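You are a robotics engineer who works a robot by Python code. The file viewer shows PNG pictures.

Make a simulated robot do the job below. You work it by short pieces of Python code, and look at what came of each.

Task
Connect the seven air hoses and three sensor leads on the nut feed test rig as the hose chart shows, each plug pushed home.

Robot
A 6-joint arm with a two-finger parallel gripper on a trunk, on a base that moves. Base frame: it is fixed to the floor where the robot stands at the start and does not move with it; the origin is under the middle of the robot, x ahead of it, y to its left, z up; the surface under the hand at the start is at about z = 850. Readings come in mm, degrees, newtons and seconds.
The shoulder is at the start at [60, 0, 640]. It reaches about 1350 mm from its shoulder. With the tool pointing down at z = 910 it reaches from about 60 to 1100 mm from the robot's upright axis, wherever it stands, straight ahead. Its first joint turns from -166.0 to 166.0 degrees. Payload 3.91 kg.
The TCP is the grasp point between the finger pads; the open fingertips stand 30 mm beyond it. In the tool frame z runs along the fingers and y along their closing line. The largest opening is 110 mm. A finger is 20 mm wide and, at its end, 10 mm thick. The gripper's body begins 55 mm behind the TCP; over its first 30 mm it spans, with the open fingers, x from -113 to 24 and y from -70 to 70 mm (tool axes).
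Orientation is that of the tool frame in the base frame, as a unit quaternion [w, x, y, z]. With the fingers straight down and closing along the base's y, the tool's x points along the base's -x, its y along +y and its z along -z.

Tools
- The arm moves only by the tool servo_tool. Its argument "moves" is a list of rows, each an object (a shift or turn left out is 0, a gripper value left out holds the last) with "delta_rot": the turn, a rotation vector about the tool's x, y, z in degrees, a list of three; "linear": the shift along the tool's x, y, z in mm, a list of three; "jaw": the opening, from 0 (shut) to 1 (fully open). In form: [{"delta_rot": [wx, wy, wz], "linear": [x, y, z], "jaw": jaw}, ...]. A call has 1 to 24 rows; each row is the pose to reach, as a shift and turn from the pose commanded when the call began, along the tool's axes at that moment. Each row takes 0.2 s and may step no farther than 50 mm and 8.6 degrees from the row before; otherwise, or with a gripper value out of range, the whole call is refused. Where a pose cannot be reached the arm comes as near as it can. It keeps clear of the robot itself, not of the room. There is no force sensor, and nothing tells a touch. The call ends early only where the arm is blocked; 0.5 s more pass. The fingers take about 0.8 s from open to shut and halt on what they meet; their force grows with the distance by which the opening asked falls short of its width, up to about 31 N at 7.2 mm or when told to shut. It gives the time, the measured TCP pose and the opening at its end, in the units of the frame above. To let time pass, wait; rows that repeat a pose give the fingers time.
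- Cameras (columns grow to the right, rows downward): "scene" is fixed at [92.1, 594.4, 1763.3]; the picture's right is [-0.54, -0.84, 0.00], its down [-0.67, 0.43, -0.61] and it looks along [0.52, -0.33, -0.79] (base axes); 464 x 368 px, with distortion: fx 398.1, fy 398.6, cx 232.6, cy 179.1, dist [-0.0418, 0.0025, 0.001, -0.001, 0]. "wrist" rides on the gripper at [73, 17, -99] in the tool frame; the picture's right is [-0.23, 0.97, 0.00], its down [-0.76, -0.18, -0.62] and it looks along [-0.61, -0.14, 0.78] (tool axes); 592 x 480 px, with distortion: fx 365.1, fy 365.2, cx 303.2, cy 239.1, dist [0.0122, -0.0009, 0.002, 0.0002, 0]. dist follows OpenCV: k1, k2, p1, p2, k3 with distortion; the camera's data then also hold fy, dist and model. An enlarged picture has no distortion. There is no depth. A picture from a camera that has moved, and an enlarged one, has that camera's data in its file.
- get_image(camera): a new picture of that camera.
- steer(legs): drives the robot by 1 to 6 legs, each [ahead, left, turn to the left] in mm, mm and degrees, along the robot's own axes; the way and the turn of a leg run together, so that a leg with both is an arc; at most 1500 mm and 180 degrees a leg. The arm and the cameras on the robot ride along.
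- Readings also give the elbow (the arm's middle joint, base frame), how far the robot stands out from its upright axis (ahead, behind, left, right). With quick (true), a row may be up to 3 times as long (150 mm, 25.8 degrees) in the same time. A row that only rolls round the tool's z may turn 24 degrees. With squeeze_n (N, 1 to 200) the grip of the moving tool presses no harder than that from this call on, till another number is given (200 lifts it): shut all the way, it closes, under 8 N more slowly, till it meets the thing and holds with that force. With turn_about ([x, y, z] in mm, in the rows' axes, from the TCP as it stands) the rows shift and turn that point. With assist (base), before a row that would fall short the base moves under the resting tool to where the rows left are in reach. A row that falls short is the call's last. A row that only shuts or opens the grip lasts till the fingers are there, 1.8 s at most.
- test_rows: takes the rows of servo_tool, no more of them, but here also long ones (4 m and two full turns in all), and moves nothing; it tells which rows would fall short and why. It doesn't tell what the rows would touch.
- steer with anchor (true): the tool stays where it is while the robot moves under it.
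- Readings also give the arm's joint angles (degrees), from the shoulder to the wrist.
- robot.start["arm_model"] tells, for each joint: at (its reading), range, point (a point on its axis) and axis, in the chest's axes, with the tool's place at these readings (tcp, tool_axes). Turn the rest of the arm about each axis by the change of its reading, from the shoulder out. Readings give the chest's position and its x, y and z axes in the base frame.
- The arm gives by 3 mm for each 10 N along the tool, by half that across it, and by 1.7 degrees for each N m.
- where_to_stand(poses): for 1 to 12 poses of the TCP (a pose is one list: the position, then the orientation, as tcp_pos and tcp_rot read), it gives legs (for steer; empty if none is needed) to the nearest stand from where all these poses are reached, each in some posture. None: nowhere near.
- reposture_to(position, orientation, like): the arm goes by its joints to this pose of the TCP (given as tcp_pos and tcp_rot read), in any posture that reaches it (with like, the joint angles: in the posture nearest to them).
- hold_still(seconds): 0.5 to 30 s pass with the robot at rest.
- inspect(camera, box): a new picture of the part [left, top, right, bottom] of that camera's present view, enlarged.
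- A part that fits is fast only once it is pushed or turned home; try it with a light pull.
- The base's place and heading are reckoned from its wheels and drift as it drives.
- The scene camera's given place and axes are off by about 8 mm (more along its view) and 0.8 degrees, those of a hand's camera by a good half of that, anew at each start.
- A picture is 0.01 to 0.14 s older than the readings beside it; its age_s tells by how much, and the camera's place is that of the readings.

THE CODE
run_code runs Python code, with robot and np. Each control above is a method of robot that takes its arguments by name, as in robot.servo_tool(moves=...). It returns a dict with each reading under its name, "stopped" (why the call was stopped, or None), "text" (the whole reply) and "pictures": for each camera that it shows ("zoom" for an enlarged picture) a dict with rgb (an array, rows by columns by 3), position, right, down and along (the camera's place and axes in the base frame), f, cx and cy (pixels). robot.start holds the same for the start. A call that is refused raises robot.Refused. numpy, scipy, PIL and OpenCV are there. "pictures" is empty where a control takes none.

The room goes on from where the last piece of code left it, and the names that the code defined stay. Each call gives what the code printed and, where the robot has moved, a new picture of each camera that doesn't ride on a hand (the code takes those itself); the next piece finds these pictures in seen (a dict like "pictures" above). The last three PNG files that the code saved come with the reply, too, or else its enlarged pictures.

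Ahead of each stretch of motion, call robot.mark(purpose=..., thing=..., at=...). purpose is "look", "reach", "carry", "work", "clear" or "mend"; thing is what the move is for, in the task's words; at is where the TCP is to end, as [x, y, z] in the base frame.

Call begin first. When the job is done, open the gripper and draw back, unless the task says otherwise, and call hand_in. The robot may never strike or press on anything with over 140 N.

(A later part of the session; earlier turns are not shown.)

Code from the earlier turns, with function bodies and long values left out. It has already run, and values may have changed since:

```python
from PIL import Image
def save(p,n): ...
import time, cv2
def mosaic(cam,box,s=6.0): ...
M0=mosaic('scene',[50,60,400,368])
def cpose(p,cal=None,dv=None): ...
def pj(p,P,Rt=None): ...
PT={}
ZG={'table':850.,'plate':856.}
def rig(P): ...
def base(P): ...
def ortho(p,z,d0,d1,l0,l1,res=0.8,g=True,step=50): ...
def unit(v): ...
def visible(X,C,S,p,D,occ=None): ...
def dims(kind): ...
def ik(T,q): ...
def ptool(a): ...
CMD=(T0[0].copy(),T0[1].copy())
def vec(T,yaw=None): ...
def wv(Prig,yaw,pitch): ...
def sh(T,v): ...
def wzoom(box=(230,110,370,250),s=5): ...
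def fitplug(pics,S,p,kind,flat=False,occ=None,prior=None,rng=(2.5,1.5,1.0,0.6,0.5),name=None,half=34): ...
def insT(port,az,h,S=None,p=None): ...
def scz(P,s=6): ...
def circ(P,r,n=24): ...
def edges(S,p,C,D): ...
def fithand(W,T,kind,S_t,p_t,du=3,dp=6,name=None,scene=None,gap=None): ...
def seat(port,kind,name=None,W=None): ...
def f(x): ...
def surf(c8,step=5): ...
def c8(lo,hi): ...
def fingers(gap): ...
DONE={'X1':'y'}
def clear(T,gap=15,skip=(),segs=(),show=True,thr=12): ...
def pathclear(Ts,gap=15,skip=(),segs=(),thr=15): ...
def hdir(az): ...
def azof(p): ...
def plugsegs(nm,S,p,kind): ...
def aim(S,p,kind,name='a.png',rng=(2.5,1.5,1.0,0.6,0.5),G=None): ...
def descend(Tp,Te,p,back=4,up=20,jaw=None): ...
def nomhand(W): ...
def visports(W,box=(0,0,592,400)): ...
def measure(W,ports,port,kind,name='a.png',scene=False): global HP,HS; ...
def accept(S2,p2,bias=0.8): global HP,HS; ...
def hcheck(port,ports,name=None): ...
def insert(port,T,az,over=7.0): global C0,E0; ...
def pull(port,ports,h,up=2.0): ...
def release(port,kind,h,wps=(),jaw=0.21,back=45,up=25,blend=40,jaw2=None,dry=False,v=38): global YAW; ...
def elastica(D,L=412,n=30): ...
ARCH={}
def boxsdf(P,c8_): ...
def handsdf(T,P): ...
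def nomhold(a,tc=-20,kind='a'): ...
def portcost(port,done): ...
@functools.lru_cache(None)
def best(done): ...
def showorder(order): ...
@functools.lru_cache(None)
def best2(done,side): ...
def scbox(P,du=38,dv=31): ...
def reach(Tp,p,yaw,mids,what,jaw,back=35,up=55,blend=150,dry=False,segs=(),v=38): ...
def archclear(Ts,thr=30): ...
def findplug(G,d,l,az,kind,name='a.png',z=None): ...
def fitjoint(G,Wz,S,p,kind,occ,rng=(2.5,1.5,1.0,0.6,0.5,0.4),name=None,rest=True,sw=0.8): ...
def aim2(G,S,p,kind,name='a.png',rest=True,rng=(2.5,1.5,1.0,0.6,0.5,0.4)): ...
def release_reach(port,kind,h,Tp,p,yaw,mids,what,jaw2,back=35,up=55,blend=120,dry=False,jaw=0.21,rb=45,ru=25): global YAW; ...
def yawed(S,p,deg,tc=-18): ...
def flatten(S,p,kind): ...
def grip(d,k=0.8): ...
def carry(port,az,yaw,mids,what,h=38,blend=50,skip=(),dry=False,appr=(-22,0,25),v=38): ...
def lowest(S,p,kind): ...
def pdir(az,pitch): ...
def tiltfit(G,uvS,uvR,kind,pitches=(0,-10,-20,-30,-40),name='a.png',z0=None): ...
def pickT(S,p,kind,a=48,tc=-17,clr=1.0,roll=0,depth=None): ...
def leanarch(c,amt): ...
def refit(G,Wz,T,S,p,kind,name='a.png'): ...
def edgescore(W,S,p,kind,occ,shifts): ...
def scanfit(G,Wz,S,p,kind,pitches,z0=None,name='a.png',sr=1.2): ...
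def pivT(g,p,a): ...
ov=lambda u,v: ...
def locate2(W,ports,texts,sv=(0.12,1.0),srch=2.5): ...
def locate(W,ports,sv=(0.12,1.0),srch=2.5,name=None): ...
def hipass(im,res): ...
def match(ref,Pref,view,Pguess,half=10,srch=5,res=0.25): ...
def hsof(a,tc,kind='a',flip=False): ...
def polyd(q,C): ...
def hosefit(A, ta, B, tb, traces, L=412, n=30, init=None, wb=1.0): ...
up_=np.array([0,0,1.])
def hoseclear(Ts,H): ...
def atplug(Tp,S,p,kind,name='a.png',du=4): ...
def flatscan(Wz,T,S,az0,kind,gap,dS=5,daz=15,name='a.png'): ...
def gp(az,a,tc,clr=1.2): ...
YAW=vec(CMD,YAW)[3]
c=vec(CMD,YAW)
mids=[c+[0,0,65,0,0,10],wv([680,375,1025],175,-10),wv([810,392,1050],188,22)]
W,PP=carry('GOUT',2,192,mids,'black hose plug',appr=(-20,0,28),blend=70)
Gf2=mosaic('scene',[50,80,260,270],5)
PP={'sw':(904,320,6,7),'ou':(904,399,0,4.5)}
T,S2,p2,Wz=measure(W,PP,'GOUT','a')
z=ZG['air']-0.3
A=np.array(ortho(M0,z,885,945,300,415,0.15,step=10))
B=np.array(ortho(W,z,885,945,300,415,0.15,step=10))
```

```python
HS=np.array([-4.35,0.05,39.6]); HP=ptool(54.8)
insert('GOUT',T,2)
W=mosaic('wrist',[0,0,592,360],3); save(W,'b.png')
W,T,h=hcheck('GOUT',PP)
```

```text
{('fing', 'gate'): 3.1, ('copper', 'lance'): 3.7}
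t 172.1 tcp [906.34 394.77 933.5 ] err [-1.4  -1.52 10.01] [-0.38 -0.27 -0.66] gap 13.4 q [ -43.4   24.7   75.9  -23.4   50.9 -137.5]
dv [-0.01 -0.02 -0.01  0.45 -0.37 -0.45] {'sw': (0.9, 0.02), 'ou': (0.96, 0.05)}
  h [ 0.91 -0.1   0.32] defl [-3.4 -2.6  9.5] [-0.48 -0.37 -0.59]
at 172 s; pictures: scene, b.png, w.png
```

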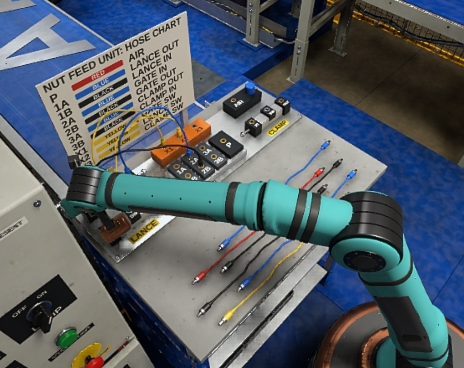

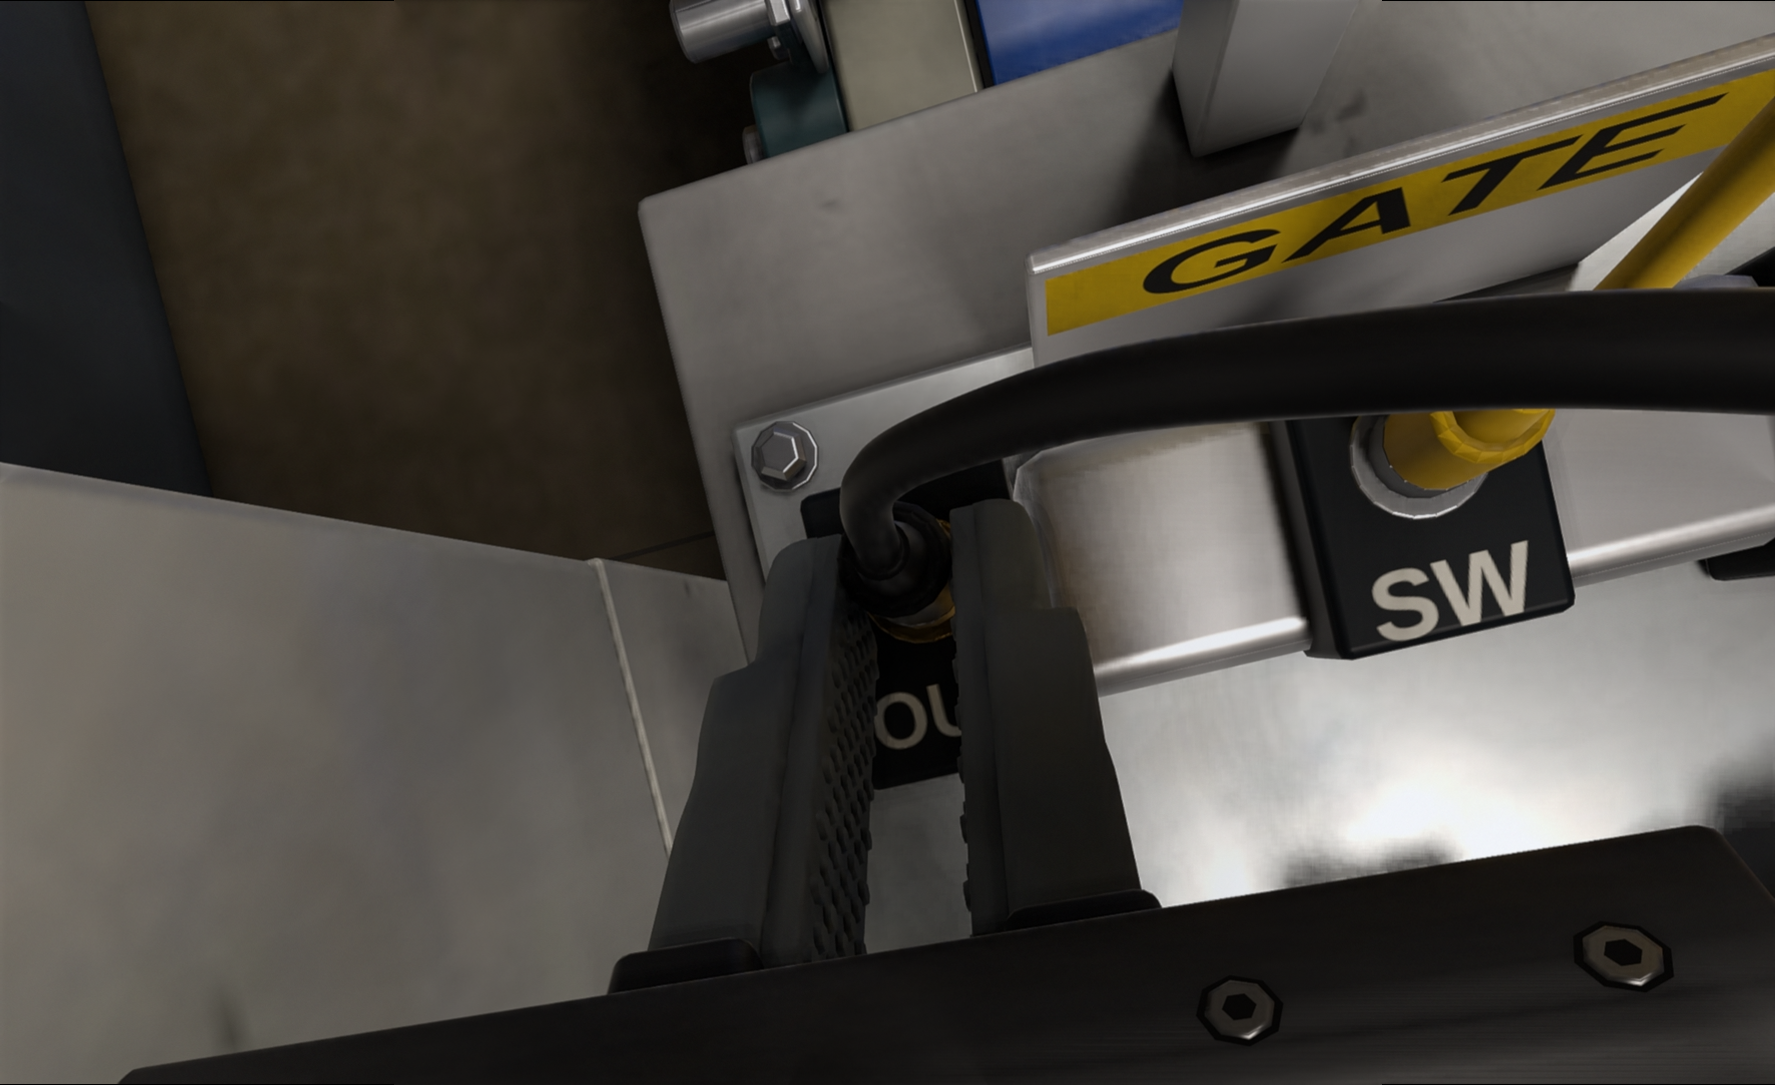

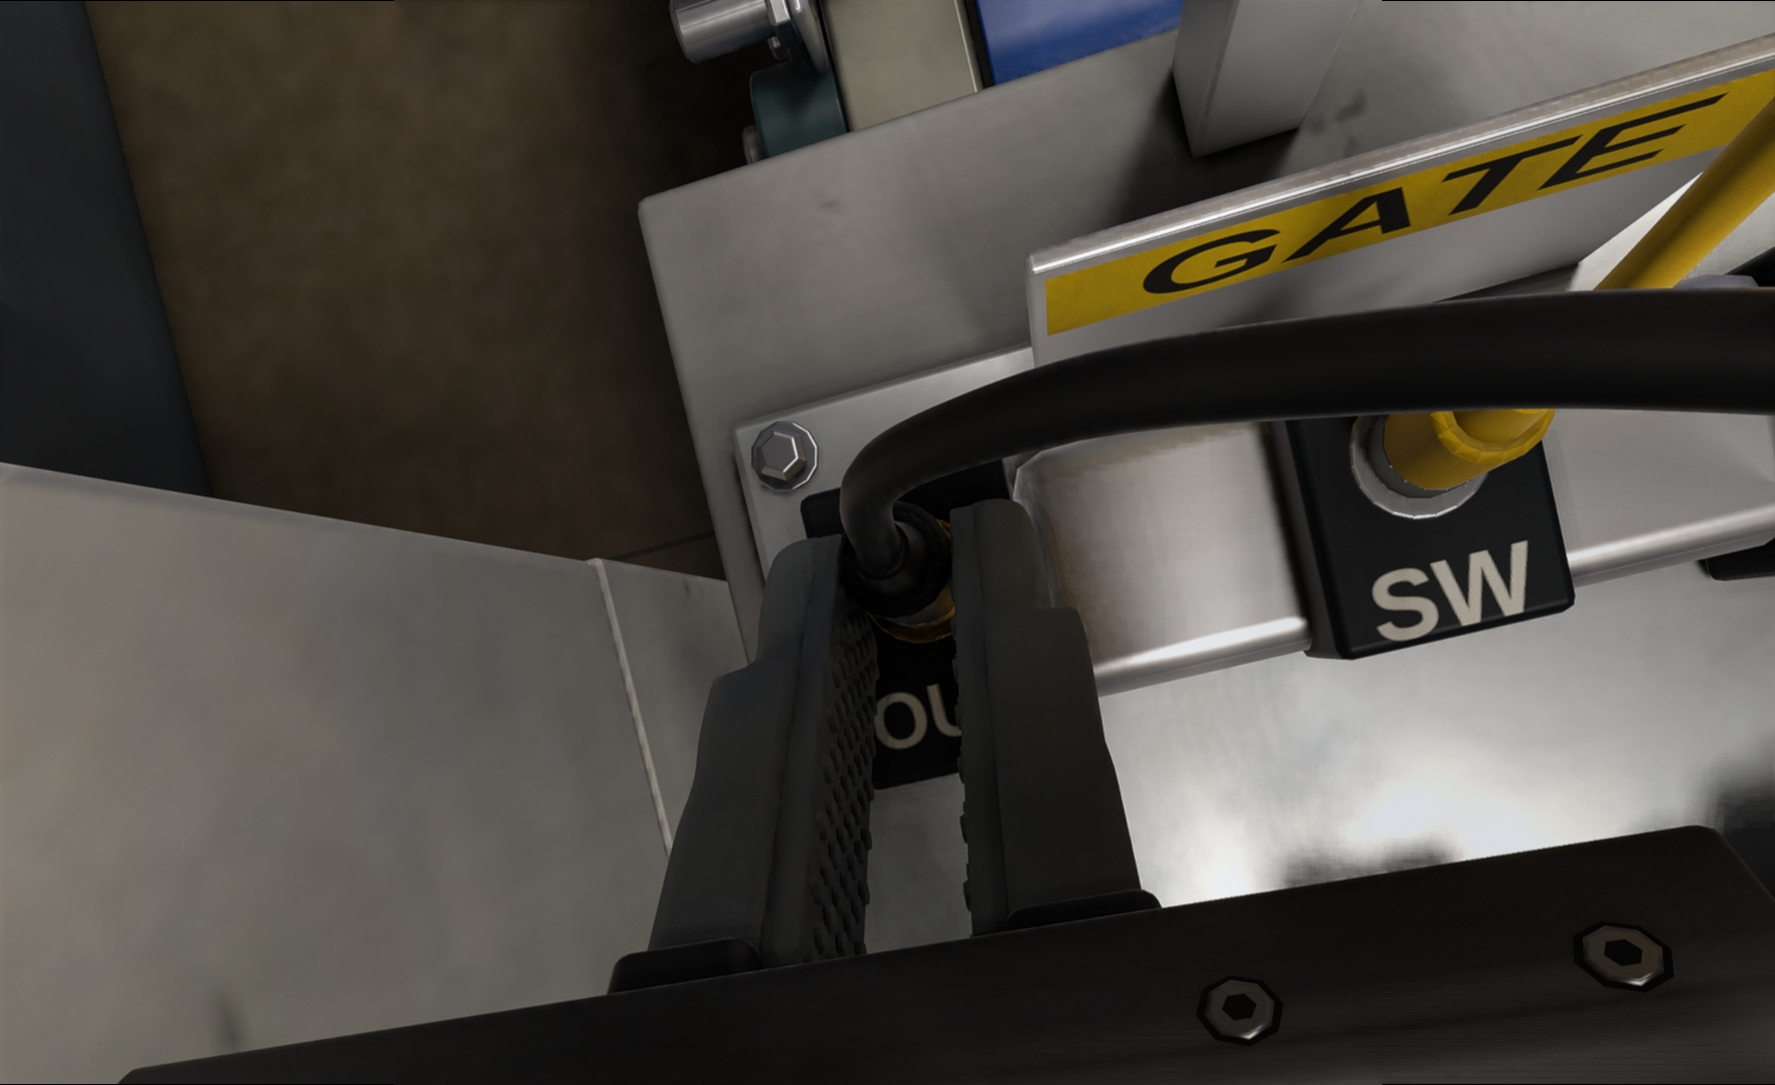

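```python
W,T,h2=pull('GOUT',PP,h[2])
Gf2=mosaic('scene',[50,80,260,270],5); save(Gf2,'w.png')
G=mosaic('scene',[170,200,290,310],6); o=ortho(G,857,520,660,40,360,0.3,step=20); (o if hasattr(o,'save') else Image.fromarray(o)).save('b.png')
S1,p1=findplug(G,595,220,90,'a')
```

```text
t 172.8 tcp [906.58 394.91 933.7 ] err [ 1.27 -1.46  0.89] [-0.53  0.01 -0.84] gap 13.4 q [ -43.5   24.7   75.7  -23.2   51.4 -137.7]
dv [-0.04 -0.    0.02  0.11 -1.2  -0.9 ] {'sw': (0.9, 0.04), 'ou': (0.96, 0.09)}
  h [ 1.01 -0.03  0.28] defl [-0.61 -2.39  0.27] [-0.77  0.04 -0.7 ]
plug [594.65 222.39 857.05] az 87.8
at 173 s; pictures: scene, w.png, b.png, a.png
```

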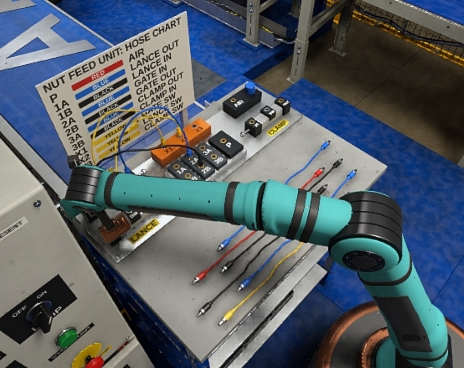

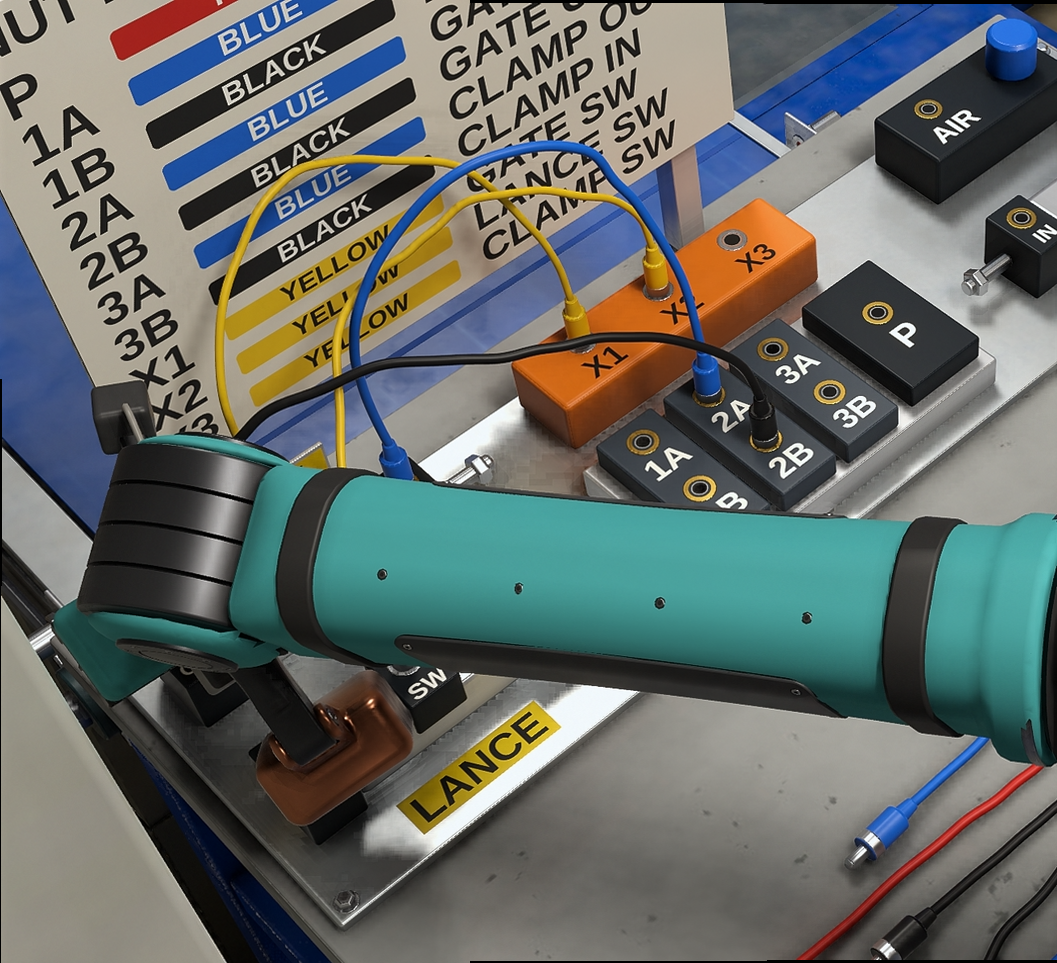

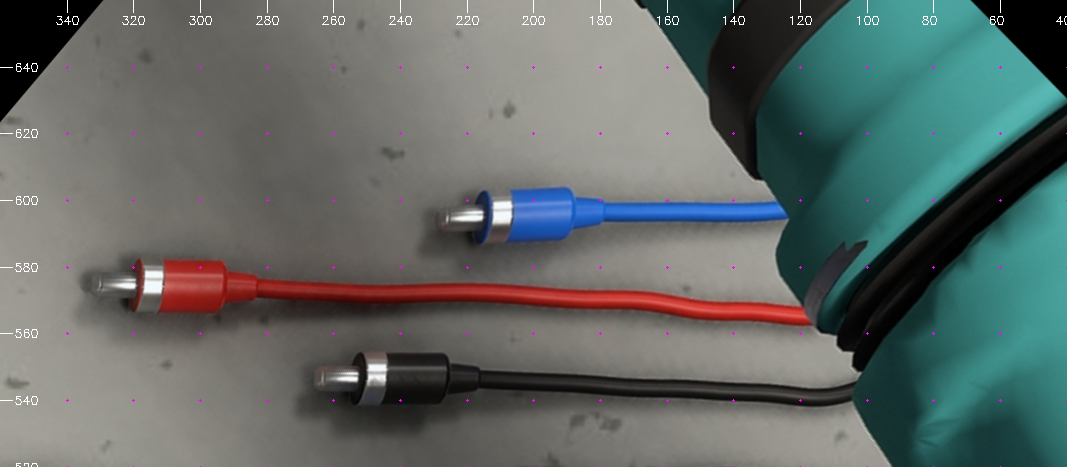

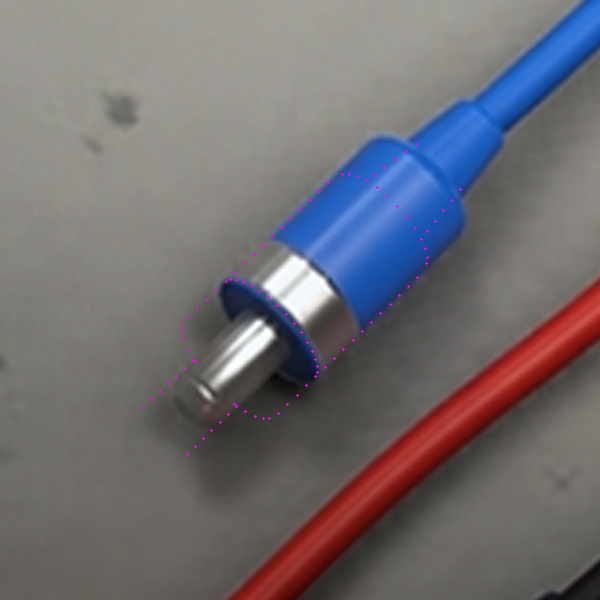

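```python
def findplug(G,d,l,az0,kind,name='a.png',dS=5,daz=9,dA=10):
    D=dims(kind); S=base([d,l,ZG['table']+D['rb']]); C=cpose(G)[1]; k=G['f']/np.linalg.norm(C-S)
    c=pj(G,S).astype(int); hh=int(k*70); o=np.maximum(c-hh,0)
    im=np.sqrt(cv2.GaussianBlur(G['rgb'][o[1]:c[1]+hh,o[0]:c[0]+hh].astype(np.float32),(0,0),max(0.8,0.3*k))+10); gx=cv2.Sobel(im,cv2.CV_32F,1,0)/8*k; gy=cv2.Sobel(im,cv2.CV_32F,0,1)/8*k; res=[]
    for az in np.arange(az0-daz,az0+daz+.1,3):
        p=hdir(az); n=np.cross([0,0,1],p); E=edges(S,p,C,D); X=np.array([S+e[0]*p+e[1] for e in E]); ok=visible(X,C,S,p,D,None)
        X=X[ok]; tg=np.array([e[2] for e in E])[ok]; w=np.array([e[3] for e in E])[ok]; q0=pj(G,X); tq=pj(G,X+0.1*tg)-q0; tq/=np.linalg.norm(tq,axis=1,keepdims=True)
        du=pj(G,S+p)-pj(G,S); dy=pj(G,S+n)-pj(G,S)
        for u in np.arange(-dA,dA+.01,0.7):
            for y in np.arange(-dS,dS+.01,0.5):
                q=(q0+u*du+y*dy-o).astype(np.float32)
                a=cv2.remap(gx,q[None,:,0],q[None,:,1],cv2.INTER_LINEAR)[0]; b=cv2.remap(gy,q[None,:,0],q[None,:,1],cv2.INTER_LINEAR)[0]
                g=np.linalg.norm(-a*tq[:,1:2]+b*tq[:,0:1],axis=1); res.append(((np.sqrt(g)*w).sum()/w.sum(),az,u,y))
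    sc,az,u,y=max(res); p=hdir(az)
    S2,p2,_=fitplug([G],S+u*p+y*np.cross([0,0,1],p),p,kind,flat=True,name=name,rng=(1.2,0.8,0.6,0.5)); print('plug (score %.2f)'%sc,rig(S2),'az %.1f'%azof(p2)); return S2,p2
S1,p1=findplug(G,595,220,90,'a')
ARCH['2B']=hosefit(PT['2B']+[0,0,36],up_,PT['GOUT']+[0,0,36],up_,[(Gf2,[(752,375),(725,352),(690,340),(640,336),(580,345),(510,358),(440,360),(370,368),(310,392),(265,415),(240,438)])]); print(rig(ARCH['2B']).round()[::3].tolist())
DONE['GOUT']='a'
for a,tc in ((54,-20),(48,-20)):
    hs,hp=hsof(a,tc)
    for az in (0,10,20,30,40):
        Tt=insT('1A',az,0,hs,hp); print('1A',a,az,end=' '); clear(Tt,14,thr=12); archclear([Tt],40)
for a,tc in ((36,-22),(40,-21),(44,-21)):
    hs,hp=hsof(a,tc)
    for az in (-25,-30,-35):
        Tt=insT('LOUT',az,0,hs,hp); print('LOUT',a,az,ik(Tt,np.array([-30,15,90,0,50,160.])).round(),end=' '); clear(Tt,14,thr=12); archclear([Tt],40)
del DONE['GOUT']
```

```text
plug (score 1.53) [594.82 216.22 857.05] az 87.3
cost 45.4
[[804.0, 87.0, 934.0], [811.0, 100.0, 972.0], [825.0, 129.0, 997.0], [839.0, 165.0, 1010.0], [855.0, 203.0, 1017.0], [876.0, 238.0, 1025.0], [895.0, 274.0, 1027.0], [908.0, 312.0, 1019.0], [916.0, 348.0, 1000.0], [921.0, 377.0, 971.0], [923.0, 393.0, 934.0]]
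1A 54 0 {('fing', 'valves'): 7.8}
arches {'2A': (24, 0), '2B': (4, 0)}
1A 54 10 {('fing', 'valves'): 7.8}
arches {'2A': (25, 0), '2B': (7, 0)}
1A 54 20 {('fing', 'valves'): 7.8}
arches {'2A': (27, 0), '2B': (11, 0)}
1A 54 30 {('fing', 'valves'): 7.8}
arches {'2A': (29, 0), '2B': (14, 0)}
1A 54 40 {('fing', 'valves'): 7.8}
arches {'2A': (32, 0), '2B': (7, 0)}
1A 48 0 {('fing', 'valves'): 6.1}
arches {'2A': (25, 0), '2B': (9, 0)}
1A 48 10 {('fing', 'valves'): 6.1}
arches {'2A': (26, 0), '2B': (13, 0)}
1A 48 20 {('fing', 'valves'): 6.1}
arches {'2A': (27, 0), '2B': (17, 0)}
1A 48 30 {('fing', 'valves'): 6.1}
arches {'2A': (29, 0), '2B': (23, 0)}
1A 48 40 {('fing', 'valves'): 6.1}
arches {'2A': (32, 0), '2B': (18, 0)}
LOUT 36 -25 [-43.  10. 102. -13.  14. 195.] {('fing', 'lance'): 5.3, ('copper', 'table'): 10.7}
arches {'X2': (37, 0)}
LOUT 36 -30 [-41.  10. 102.   8.  14. 170.] {('fing', 'lance'): 5.3, ('copper', 'table'): 10.7}
arches {'X2': (32, 0)}
LOUT 36 -35 [-40.  11. 102.  27.  16. 148.] {('fing', 'lance'): 5.3, ('copper', 'table'): 10.7, ('copper', 'plate'): 11.1}
arches {'X2': (26, 0)}
LOUT 40 -25 [-43.  11. 100.  -9.  20. 191.] {('fing', 'lance'): 5.2}
arches {'X2': (35, 0)}
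LOUT 40 -30 [-41.  11. 100.   6.  19. 173.] {('fing', 'lance'): 5.2}
arches {'X2': (30, 0)}
LOUT 40 -35 [-40.  11. 100.  19.  21. 156.] {('fing', 'lance'): 5.2}
arches {'X2': (25, 0)}
LOUT 44 -25 [-43.  12.  98.  -7.  25. 189.] {('fing', 'lance'): 6.1}
arches {'X2': (34, 0)}
LOUT 44 -30 [-41.  12.  98.   4.  25. 175.] {('fing', 'lance'): 6.1}
arches {'X2': (29, 0)}
LOUT 44 -35 [-40.  12.  97.  14.  26. 161.] {('fing', 'lance'): 6.1}
arches {'X2': (24, 0)}
at 173 s; pictures: a.png
```

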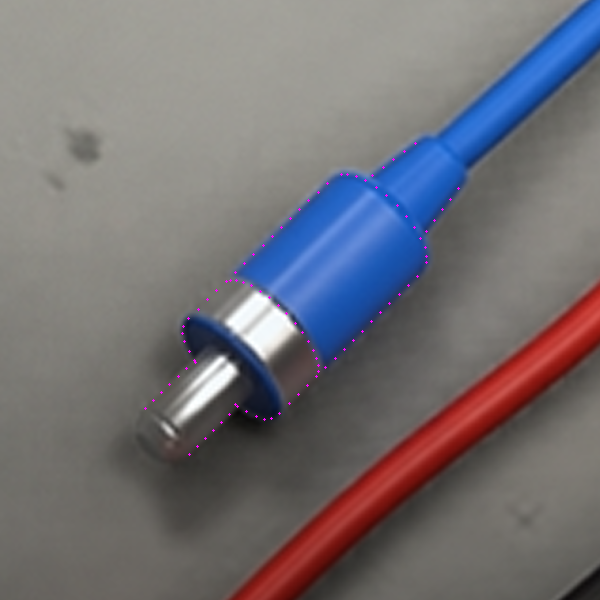

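```python
AG,TC=48,-20; Tp=pickT(S1,p1,'a',a=AG,tc=TC)
mids=[wv([740,365,1040],175,12),wv([630,230,1000],125,-28)]
release_reach('GOUT','a',h2[2],Tp,p1,104,mids,'left plug of a blue hose (for 1A)',0.168,dry=True,back=25,up=50)
```

```text
18 rows {('wrist', 'cab'): (14.3, 1)} joint margin [119.  82.  32. 114.  26.  33.] min|J5| 52.0 max step [4. 2. 5. 7. 7. 4.]
arches {}
[[ 899.  397.  948.  192.   -0.   35.]
 [ 817.  383. 1014.  184.   -0.   25.]
 [ 731.  346. 1031.  168.   -0.    7.]
 [ 683.  296. 1019.  149.    0.   -9.]
 [ 643.  243. 1000.  130.    0.  -24.]
 [ 610.  181.  953.  113.    0.  -41.]]
at 173 s; pictures: none, as the robot has not moved
```

```python
release_reach('GOUT','a',h2[2],Tp,p1,104,mids,'left plug of a blue hose (for 1A)',0.168,back=25,up=50)
_=seat('GOUT','a','b.png')
Te,S1,p1,Wz=aim2(G,S1,p1,'a',rest=True)
Gf2=mosaic('scene',[50,80,260,270],5); save(Gf2,'w.png')
```

```text
18 rows {('wrist', 'cab'): (14.3, 1)} joint margin [119.  82.  32. 114.  26.  33.] min|J5| 52.0 max step [4. 2. 5. 7. 7. 4.]
arches {}
t 179.2 tcp [596.92 158.83 928.  ] err [-2.27  3.14  0.35] [ 0.01 -0.34 -0.6 ] gap 18.5 q [ -16.    -2.7  115.1   50.2   74.9 -107.4]
GOUT seat [0.01 0.08 0.85] [-0.09  0.09]
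plug [594.74 216.26 857.43] az 87.0 pitch 0.9 cam shift [-0.29  0.16 -0.13] off [-2.2   1.44  0.87]
at 179 s; pictures: scene, b.png, a.png, w.png
```

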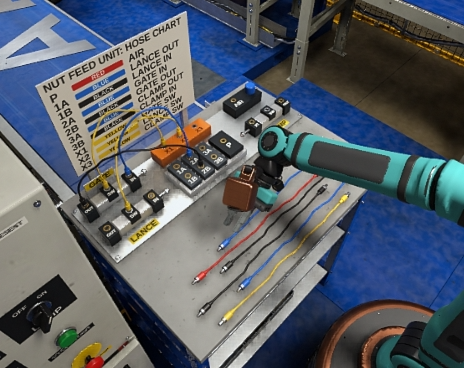

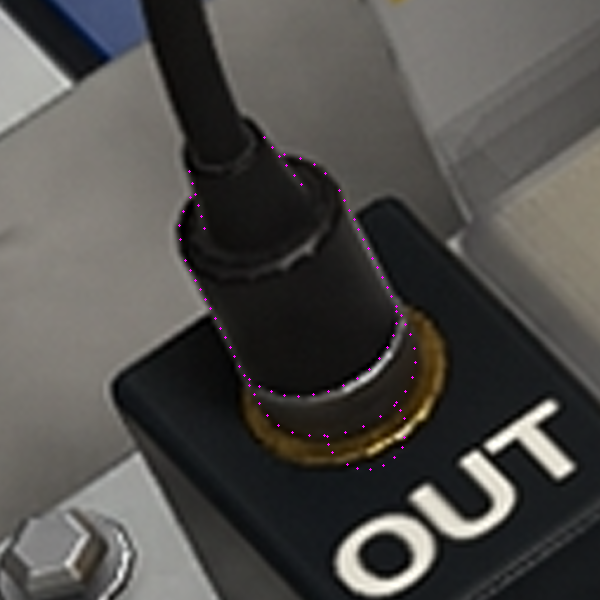

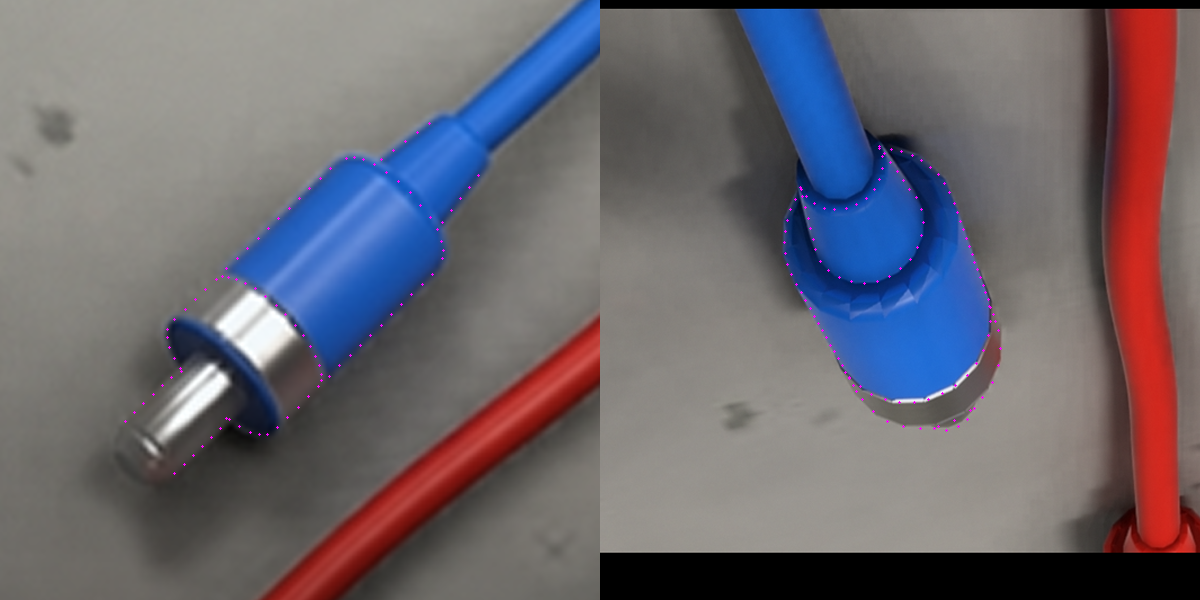

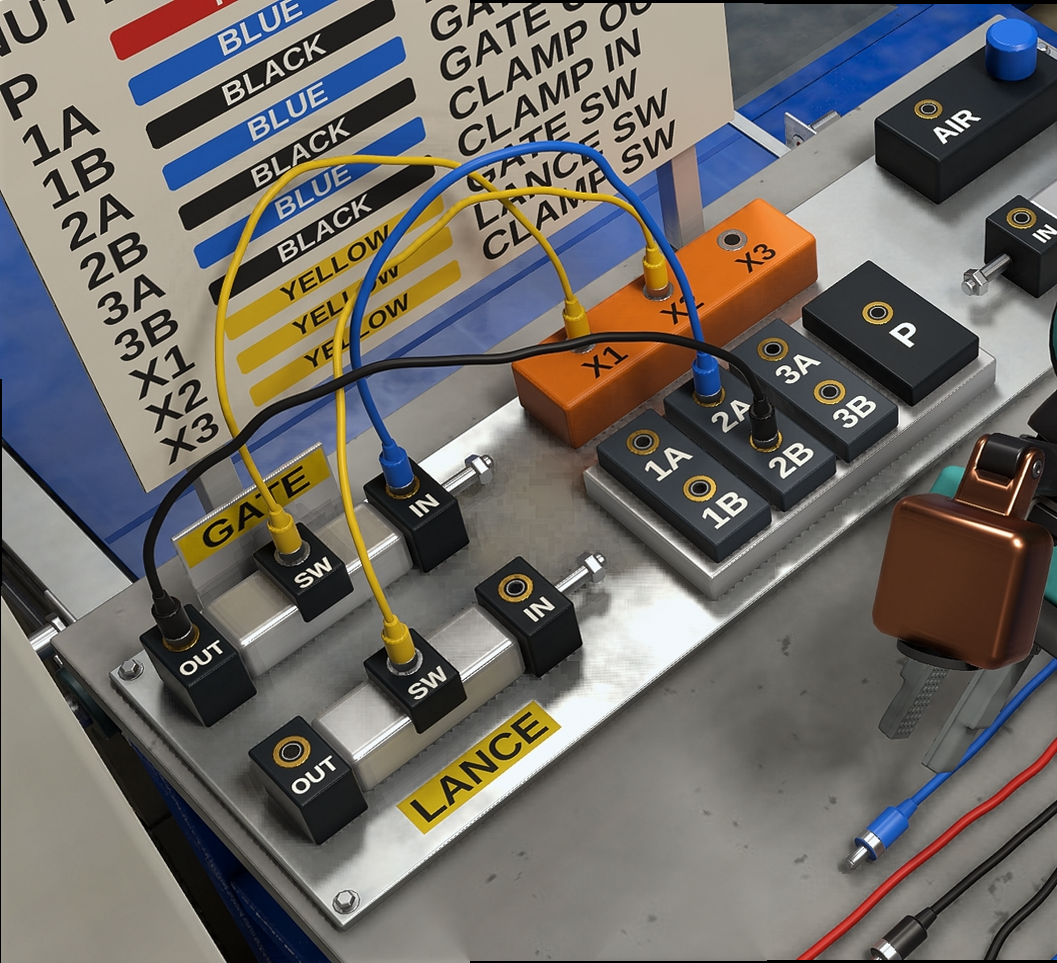

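```python
def seatview(port,half=26,n=520):
    G=scz(PT[port]+[0,0,15]); C=cpose(G)[1]; P=PT[port]+[0,0,8]; v=unit(P-C); r=unit(np.cross(v,[0,0,1])); u=np.cross(r,v)
    s=np.linspace(-half,half,n); X=P+s[None,:,None]*r-s[:,None,None]*u; q=pj(G,X).astype(np.float32)
    im=cv2.remap(G['rgb'],q[...,0],q[...,1],cv2.INTER_CUBIC); im=np.clip(255*(im/255.)**0.6*1.15,0,255).astype('uint8')
    def uv(Y):
        w=Y-C; w=w*(np.linalg.norm(P-C)/(w@v))[:,None]+C-P; return np.stack([(w@r+half),(half-w@u)],1)*(n-1)/(2*half)
    for Y,col in ((circ(PT[port],10.0,40),(0,255,0)),):
        for x,y in uv(Y): cv2.circle(im,(int(round(x)),int(round(y))),1,col,-1)
    cv2.putText(im,port+' el %.0f'%np.degrees(np.arcsin(-v[2])),(5,20),0,0.7,(255,0,255),2); return im
Image.fromarray(np.vstack([np.hstack([seatview(k) for k in ('GOUT','GIN','2B')]),np.hstack([seatview(k) for k in ('LOUT','LIN','2A')])])).save('a.png')
_=seat('2B','a')
```

```text
2B seat [0.07 0.07 0.09] [-2.06 -0.96]
at 179 s; pictures: a.png
```

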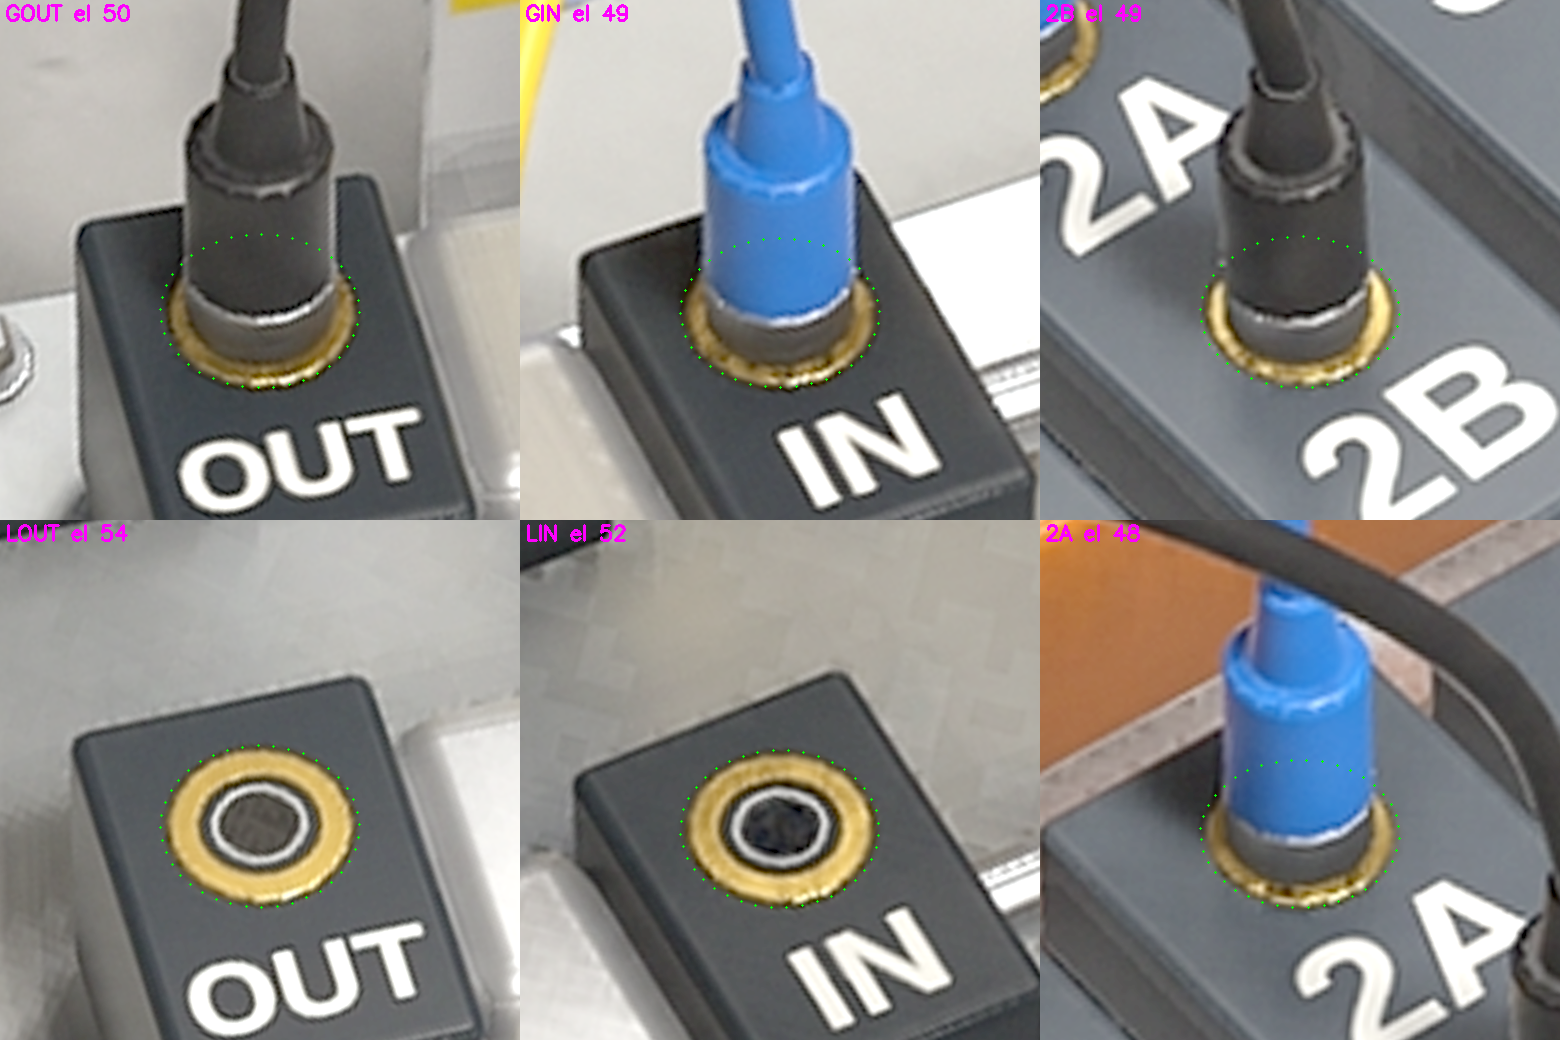

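```python
p1=unit([p1[0],p1[1],0]); S1[2]=857.1; Tp=pickT(S1,p1,'a',a=AG,tc=TC); HS,HP=(S1-Tp[1])@Tp[0],p1@Tp[0]
descend(sh(Tp,-0.7*Tp[0][:,1]),Te,p1); d=atplug(Tp,S1,p1,'a')
```

```text
t 180.6 tcp [598.03 182.14 876.5 ] err [-1.45  2.84 -0.94] [ 0.04 -0.15 -0.55] gap 18.5 q [ -18.3   -0.4  118.5   52.3   70.5 -110.7]
score 2.54 plug is off by (side, up) 0.83 0.59 dir [ 0.23 -0.94  0.2 ]
at 181 s; pictures: scene, a.png
```

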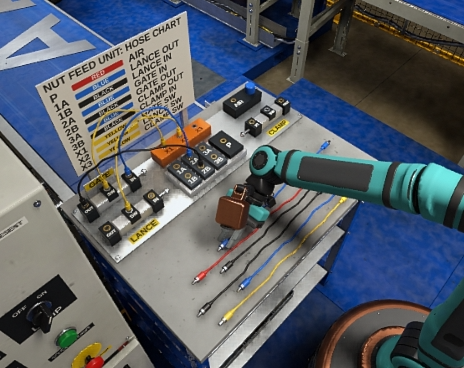

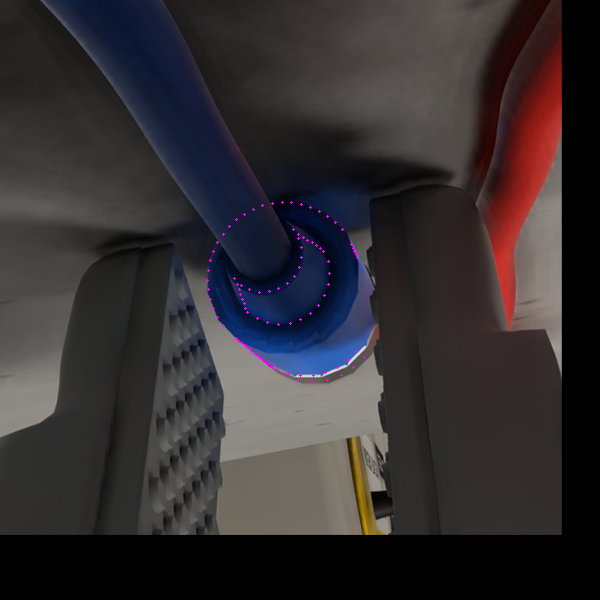

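```python
grip(np.array([0,0,0.5]),1.0)
Wz=wzoom(); T=nomhand(Wz); S2,p2=fithand(Wz,T,'a',HS,HP,name='a.png',dp=3); accept(S2,p2,0.5); WG=Wz
c=vec(CMD,YAW)
mids=[c+[0,0,65,0,0,10],wv([670,185,990],130,-3),wv([760,175,990],162,33)]
carry('1A',25,169,mids,'blue hose plug',appr=(-25,0,14),blend=60,dry=True)
```

```text
t 181.3 tcp [598.18 181.49 877.7 ] err [-1.31  2.18 -0.24] [-0.06 -0.1  -0.45] gap 13.1 q [ -18.4   -0.4  118.4   52.2   70.5 -110.6]
grid a 46.5 u -1.05 y 0.0 score 2.40 (alt a 49.5: 1.94) -> a 46.9 S [-8.97 -0.05 39.47] side -0.4
16 rows {} joint margin [128.  82.  31. 115.  33.  53.] min|J5| 49.0 max step [2. 2. 5. 8. 7. 7.]
arches {'2A': (24, 15), '2B': (5, 15)}
[[599. 179. 897. 107.   0. -45.]
 [614. 180. 951. 112.   0. -31.]
 [641. 183. 970. 120.   0. -18.]
 [668. 184. 986. 130.   0.  -4.]
 [698. 182. 990. 140.   0.   8.]
 [728. 179. 990. 151.   0.  20.]
 [765. 172. 989. 162.   0.  32.]
 [823. 151. 978. 169.   0.  41.]]
{('fing', 'valves'): 4.8}
arches {'2A': (28, 0), '2B': (20, 0)}
at 181 s; pictures: scene, a.png
```

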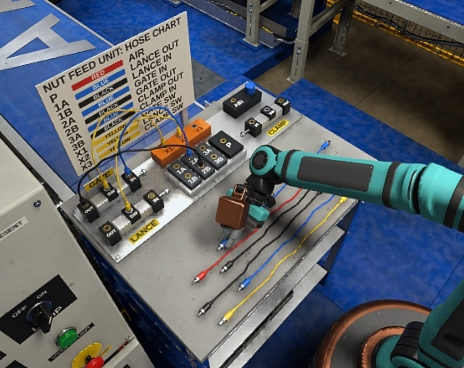

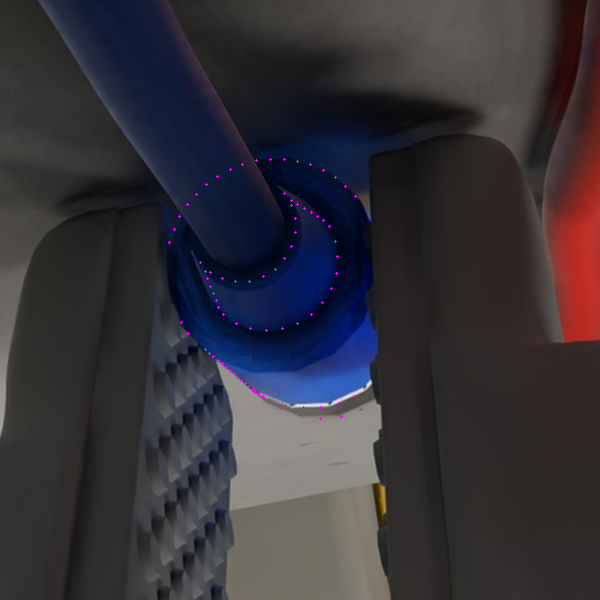

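```python
W,PP=carry('1A',25,169,mids,'blue hose plug',appr=(-25,0,12),blend=60)
Gf2=mosaic('scene',[110,70,380,300],4); save(Gf2,'w.png')
```

```text
16 rows {} joint margin [128.  82.  31. 115.  33.  53.] min|J5| 49.0 max step [2. 2. 5. 8. 7. 7.]
arches {'2A': (24, 15), '2B': (5, 15)}
t 185.2 tcp [833.12 145.65 970.7 ] err [-1.59  0.14  0.38] [ 0.09 -0.22 -0.61] gap 13.0 q [ -32.5    9.1   95.5  -39.    48.7 -116.3]
{'3A': 10.3, '3B': 10.3}
at 186 s; pictures: scene, b.png, w.png
```

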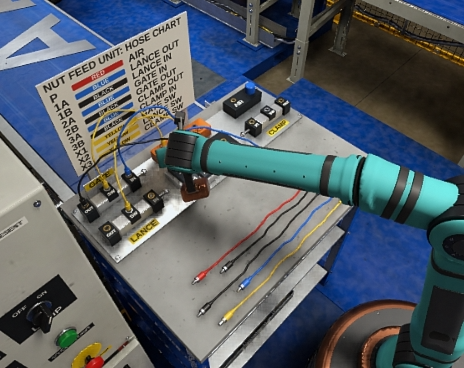

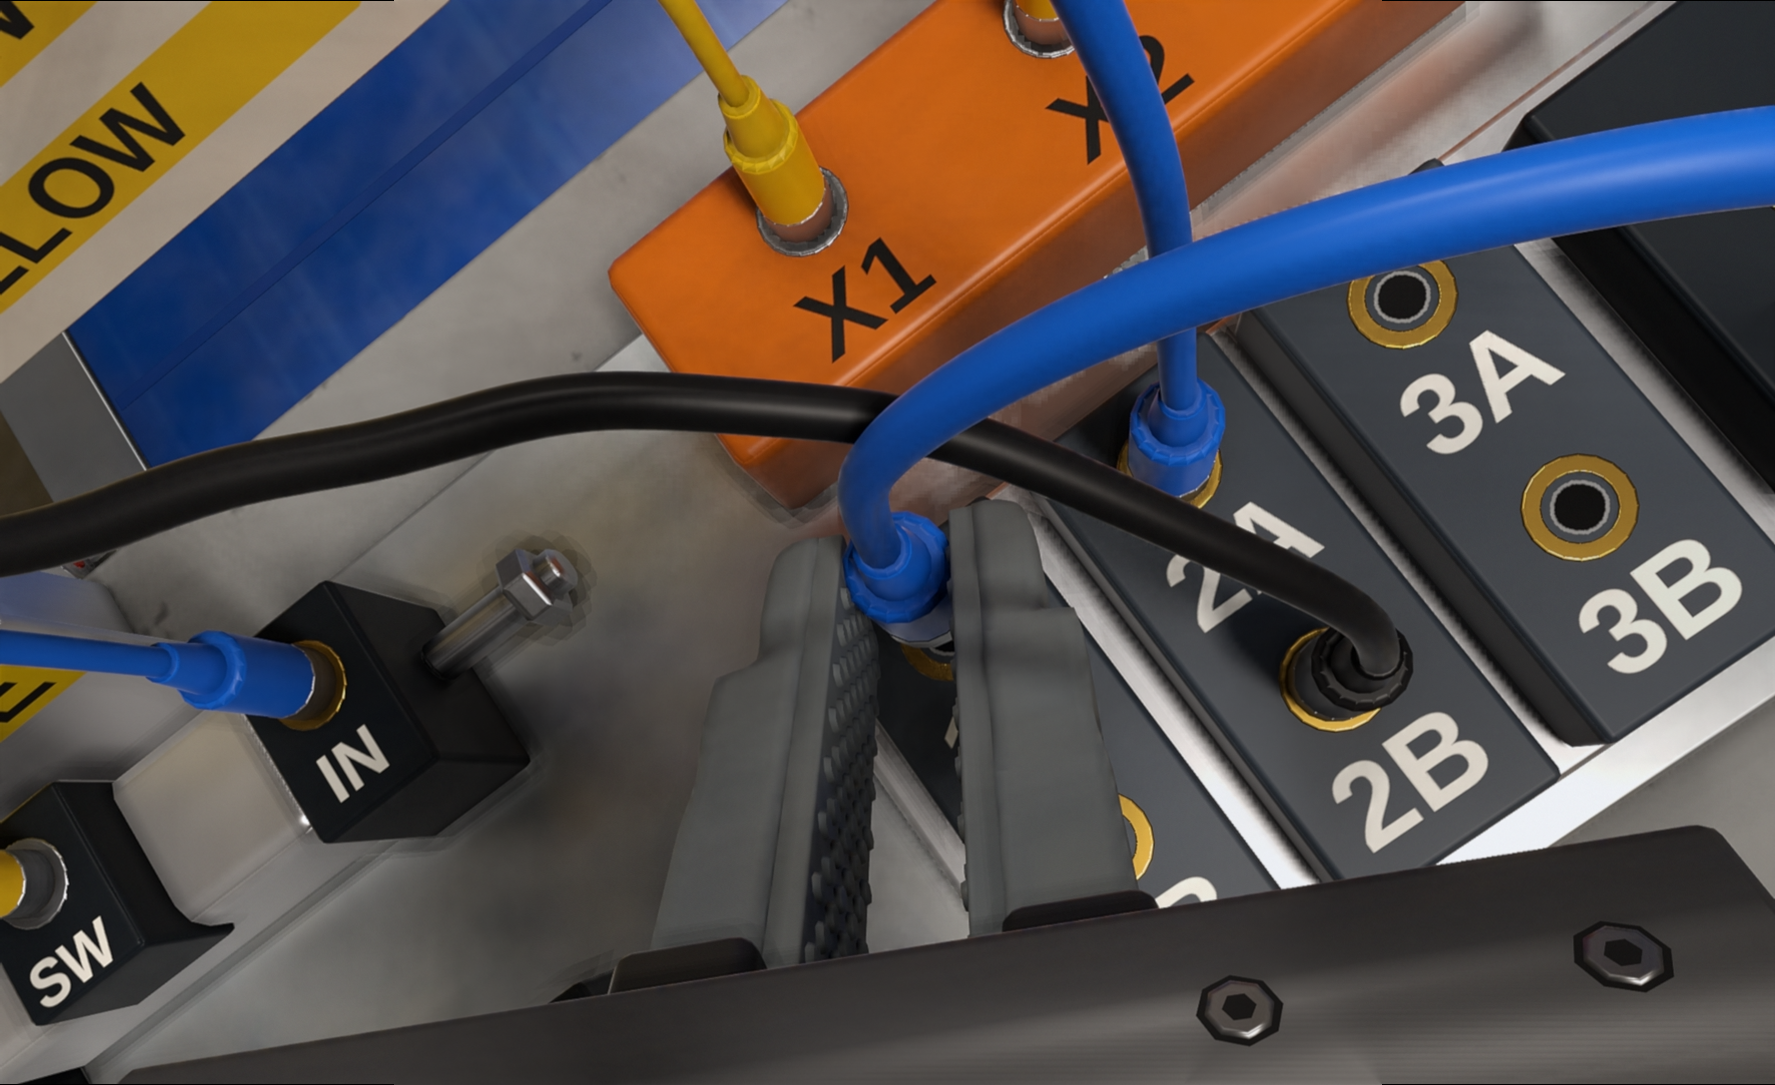

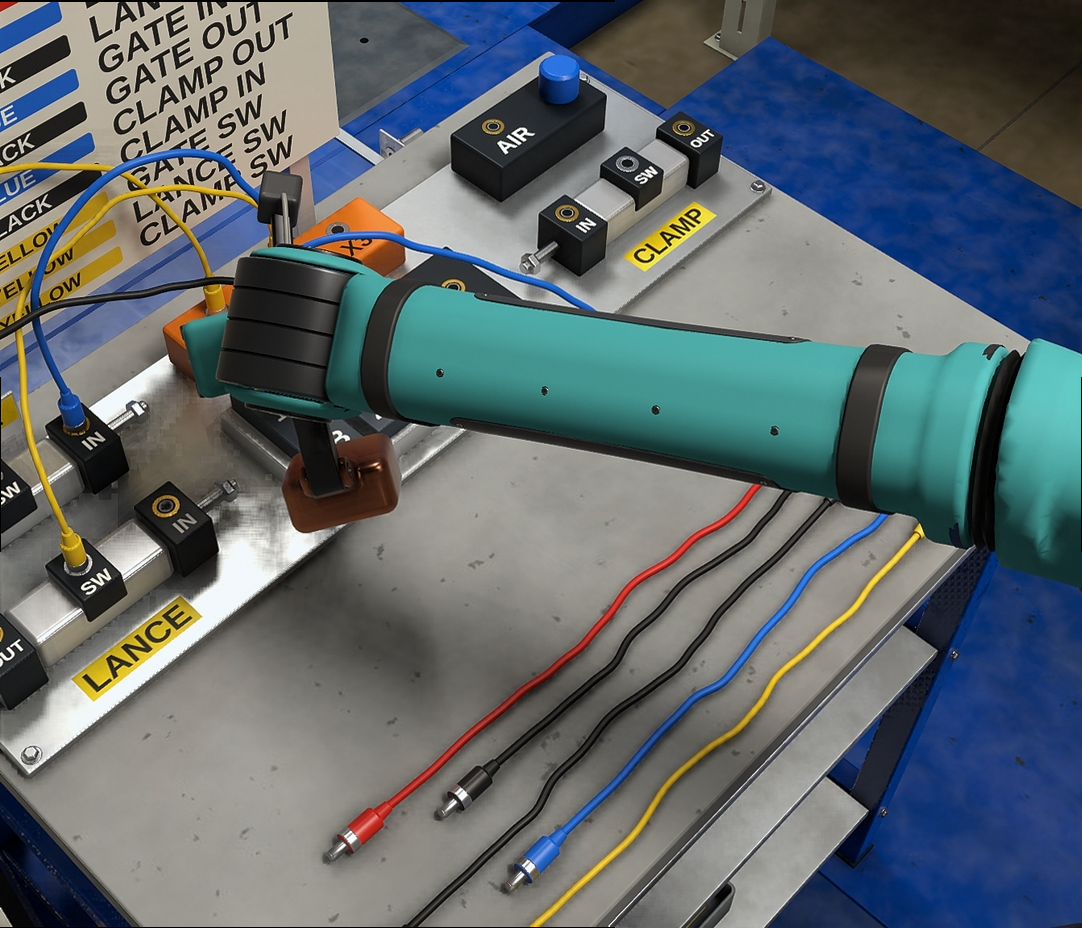

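```python
PP={'3B':10.3,'b2':(784,87,0,11),'a3':(832,37,0,11),'in':(903,250,0,7),'x1':(915,111,0,10)}
T,S2,p2,Wz=measure(W,PP,'1A','a')
```

```text
dv [-0.02 -0.03 -0.06  1.04 -1.24 -1.42] {'3B': (5.22, 0.08), 'b2': (0.99, 0.37), 'a3': (1.0, 0.12), 'in': (1.0, 0.06), 'x1': (0.99, 0.11)}
off [-3.31 -0.49  1.18] [-0.04 -0.28 -0.51] nominal a 47.4 [-8.97 -0.05 39.47]
grid a 45.9 u 0.25 y 0.0 score 2.34 (alt a 42.9: 2.03) -> a 46.3 S [-9.07  0.07 39.49] side 0.1
tip rel port: nominal [-1.66 -0.69 26.68] fit [-1.97 -0.69 26.6 ] tilt [-0.72  0.38]
at 186 s; pictures: a.png
```

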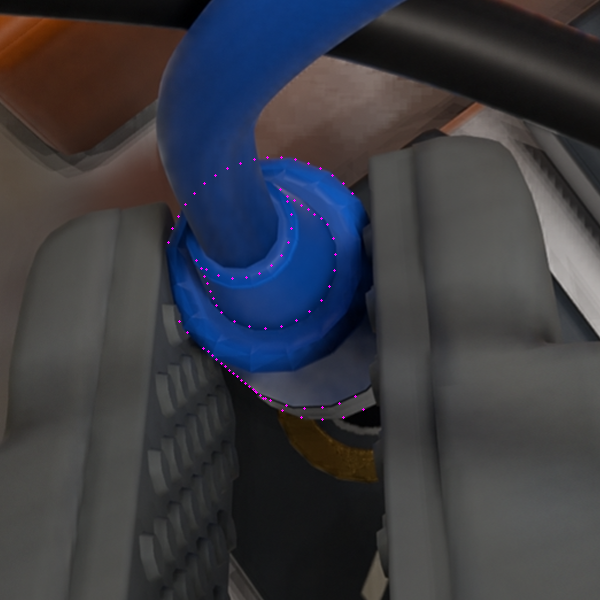

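```python
accept(S2,p2,bias=1.0)
insert('1A',T,25)
PP={'3B':10.3,'b2':(784,87,0,11),'a3':(832,37,0,11),'in':(903,250,0,7),'x1':(915,111,0,10)}
W,T,h=hcheck('1A',PP)
```

```text
{('fing', 'valves'): 4.8}
t 187.8 tcp [834.77 146.06 933.5 ] err [-3.6   0.6   8.71] [-0.39 -0.65 -0.62] gap 13.1 q [ -32.7   10.3   98.3  -42.    46.1 -112.5]
dv [ 0.01 -0.01  0.04  0.58 -0.95  0.86] {'3B': (9.94, 0.07), 'b2': (0.97, 0.36), 'a3': (1.0, 0.15), 'in': (1.0, 0.1), 'x1': (0.99, 0.07)}
  h [-0.26  0.11  0.54] defl [-5.48  0.75  8.54] [-0.54 -0.62 -0.6 ]
at 188 s; pictures: scene, w.png
```

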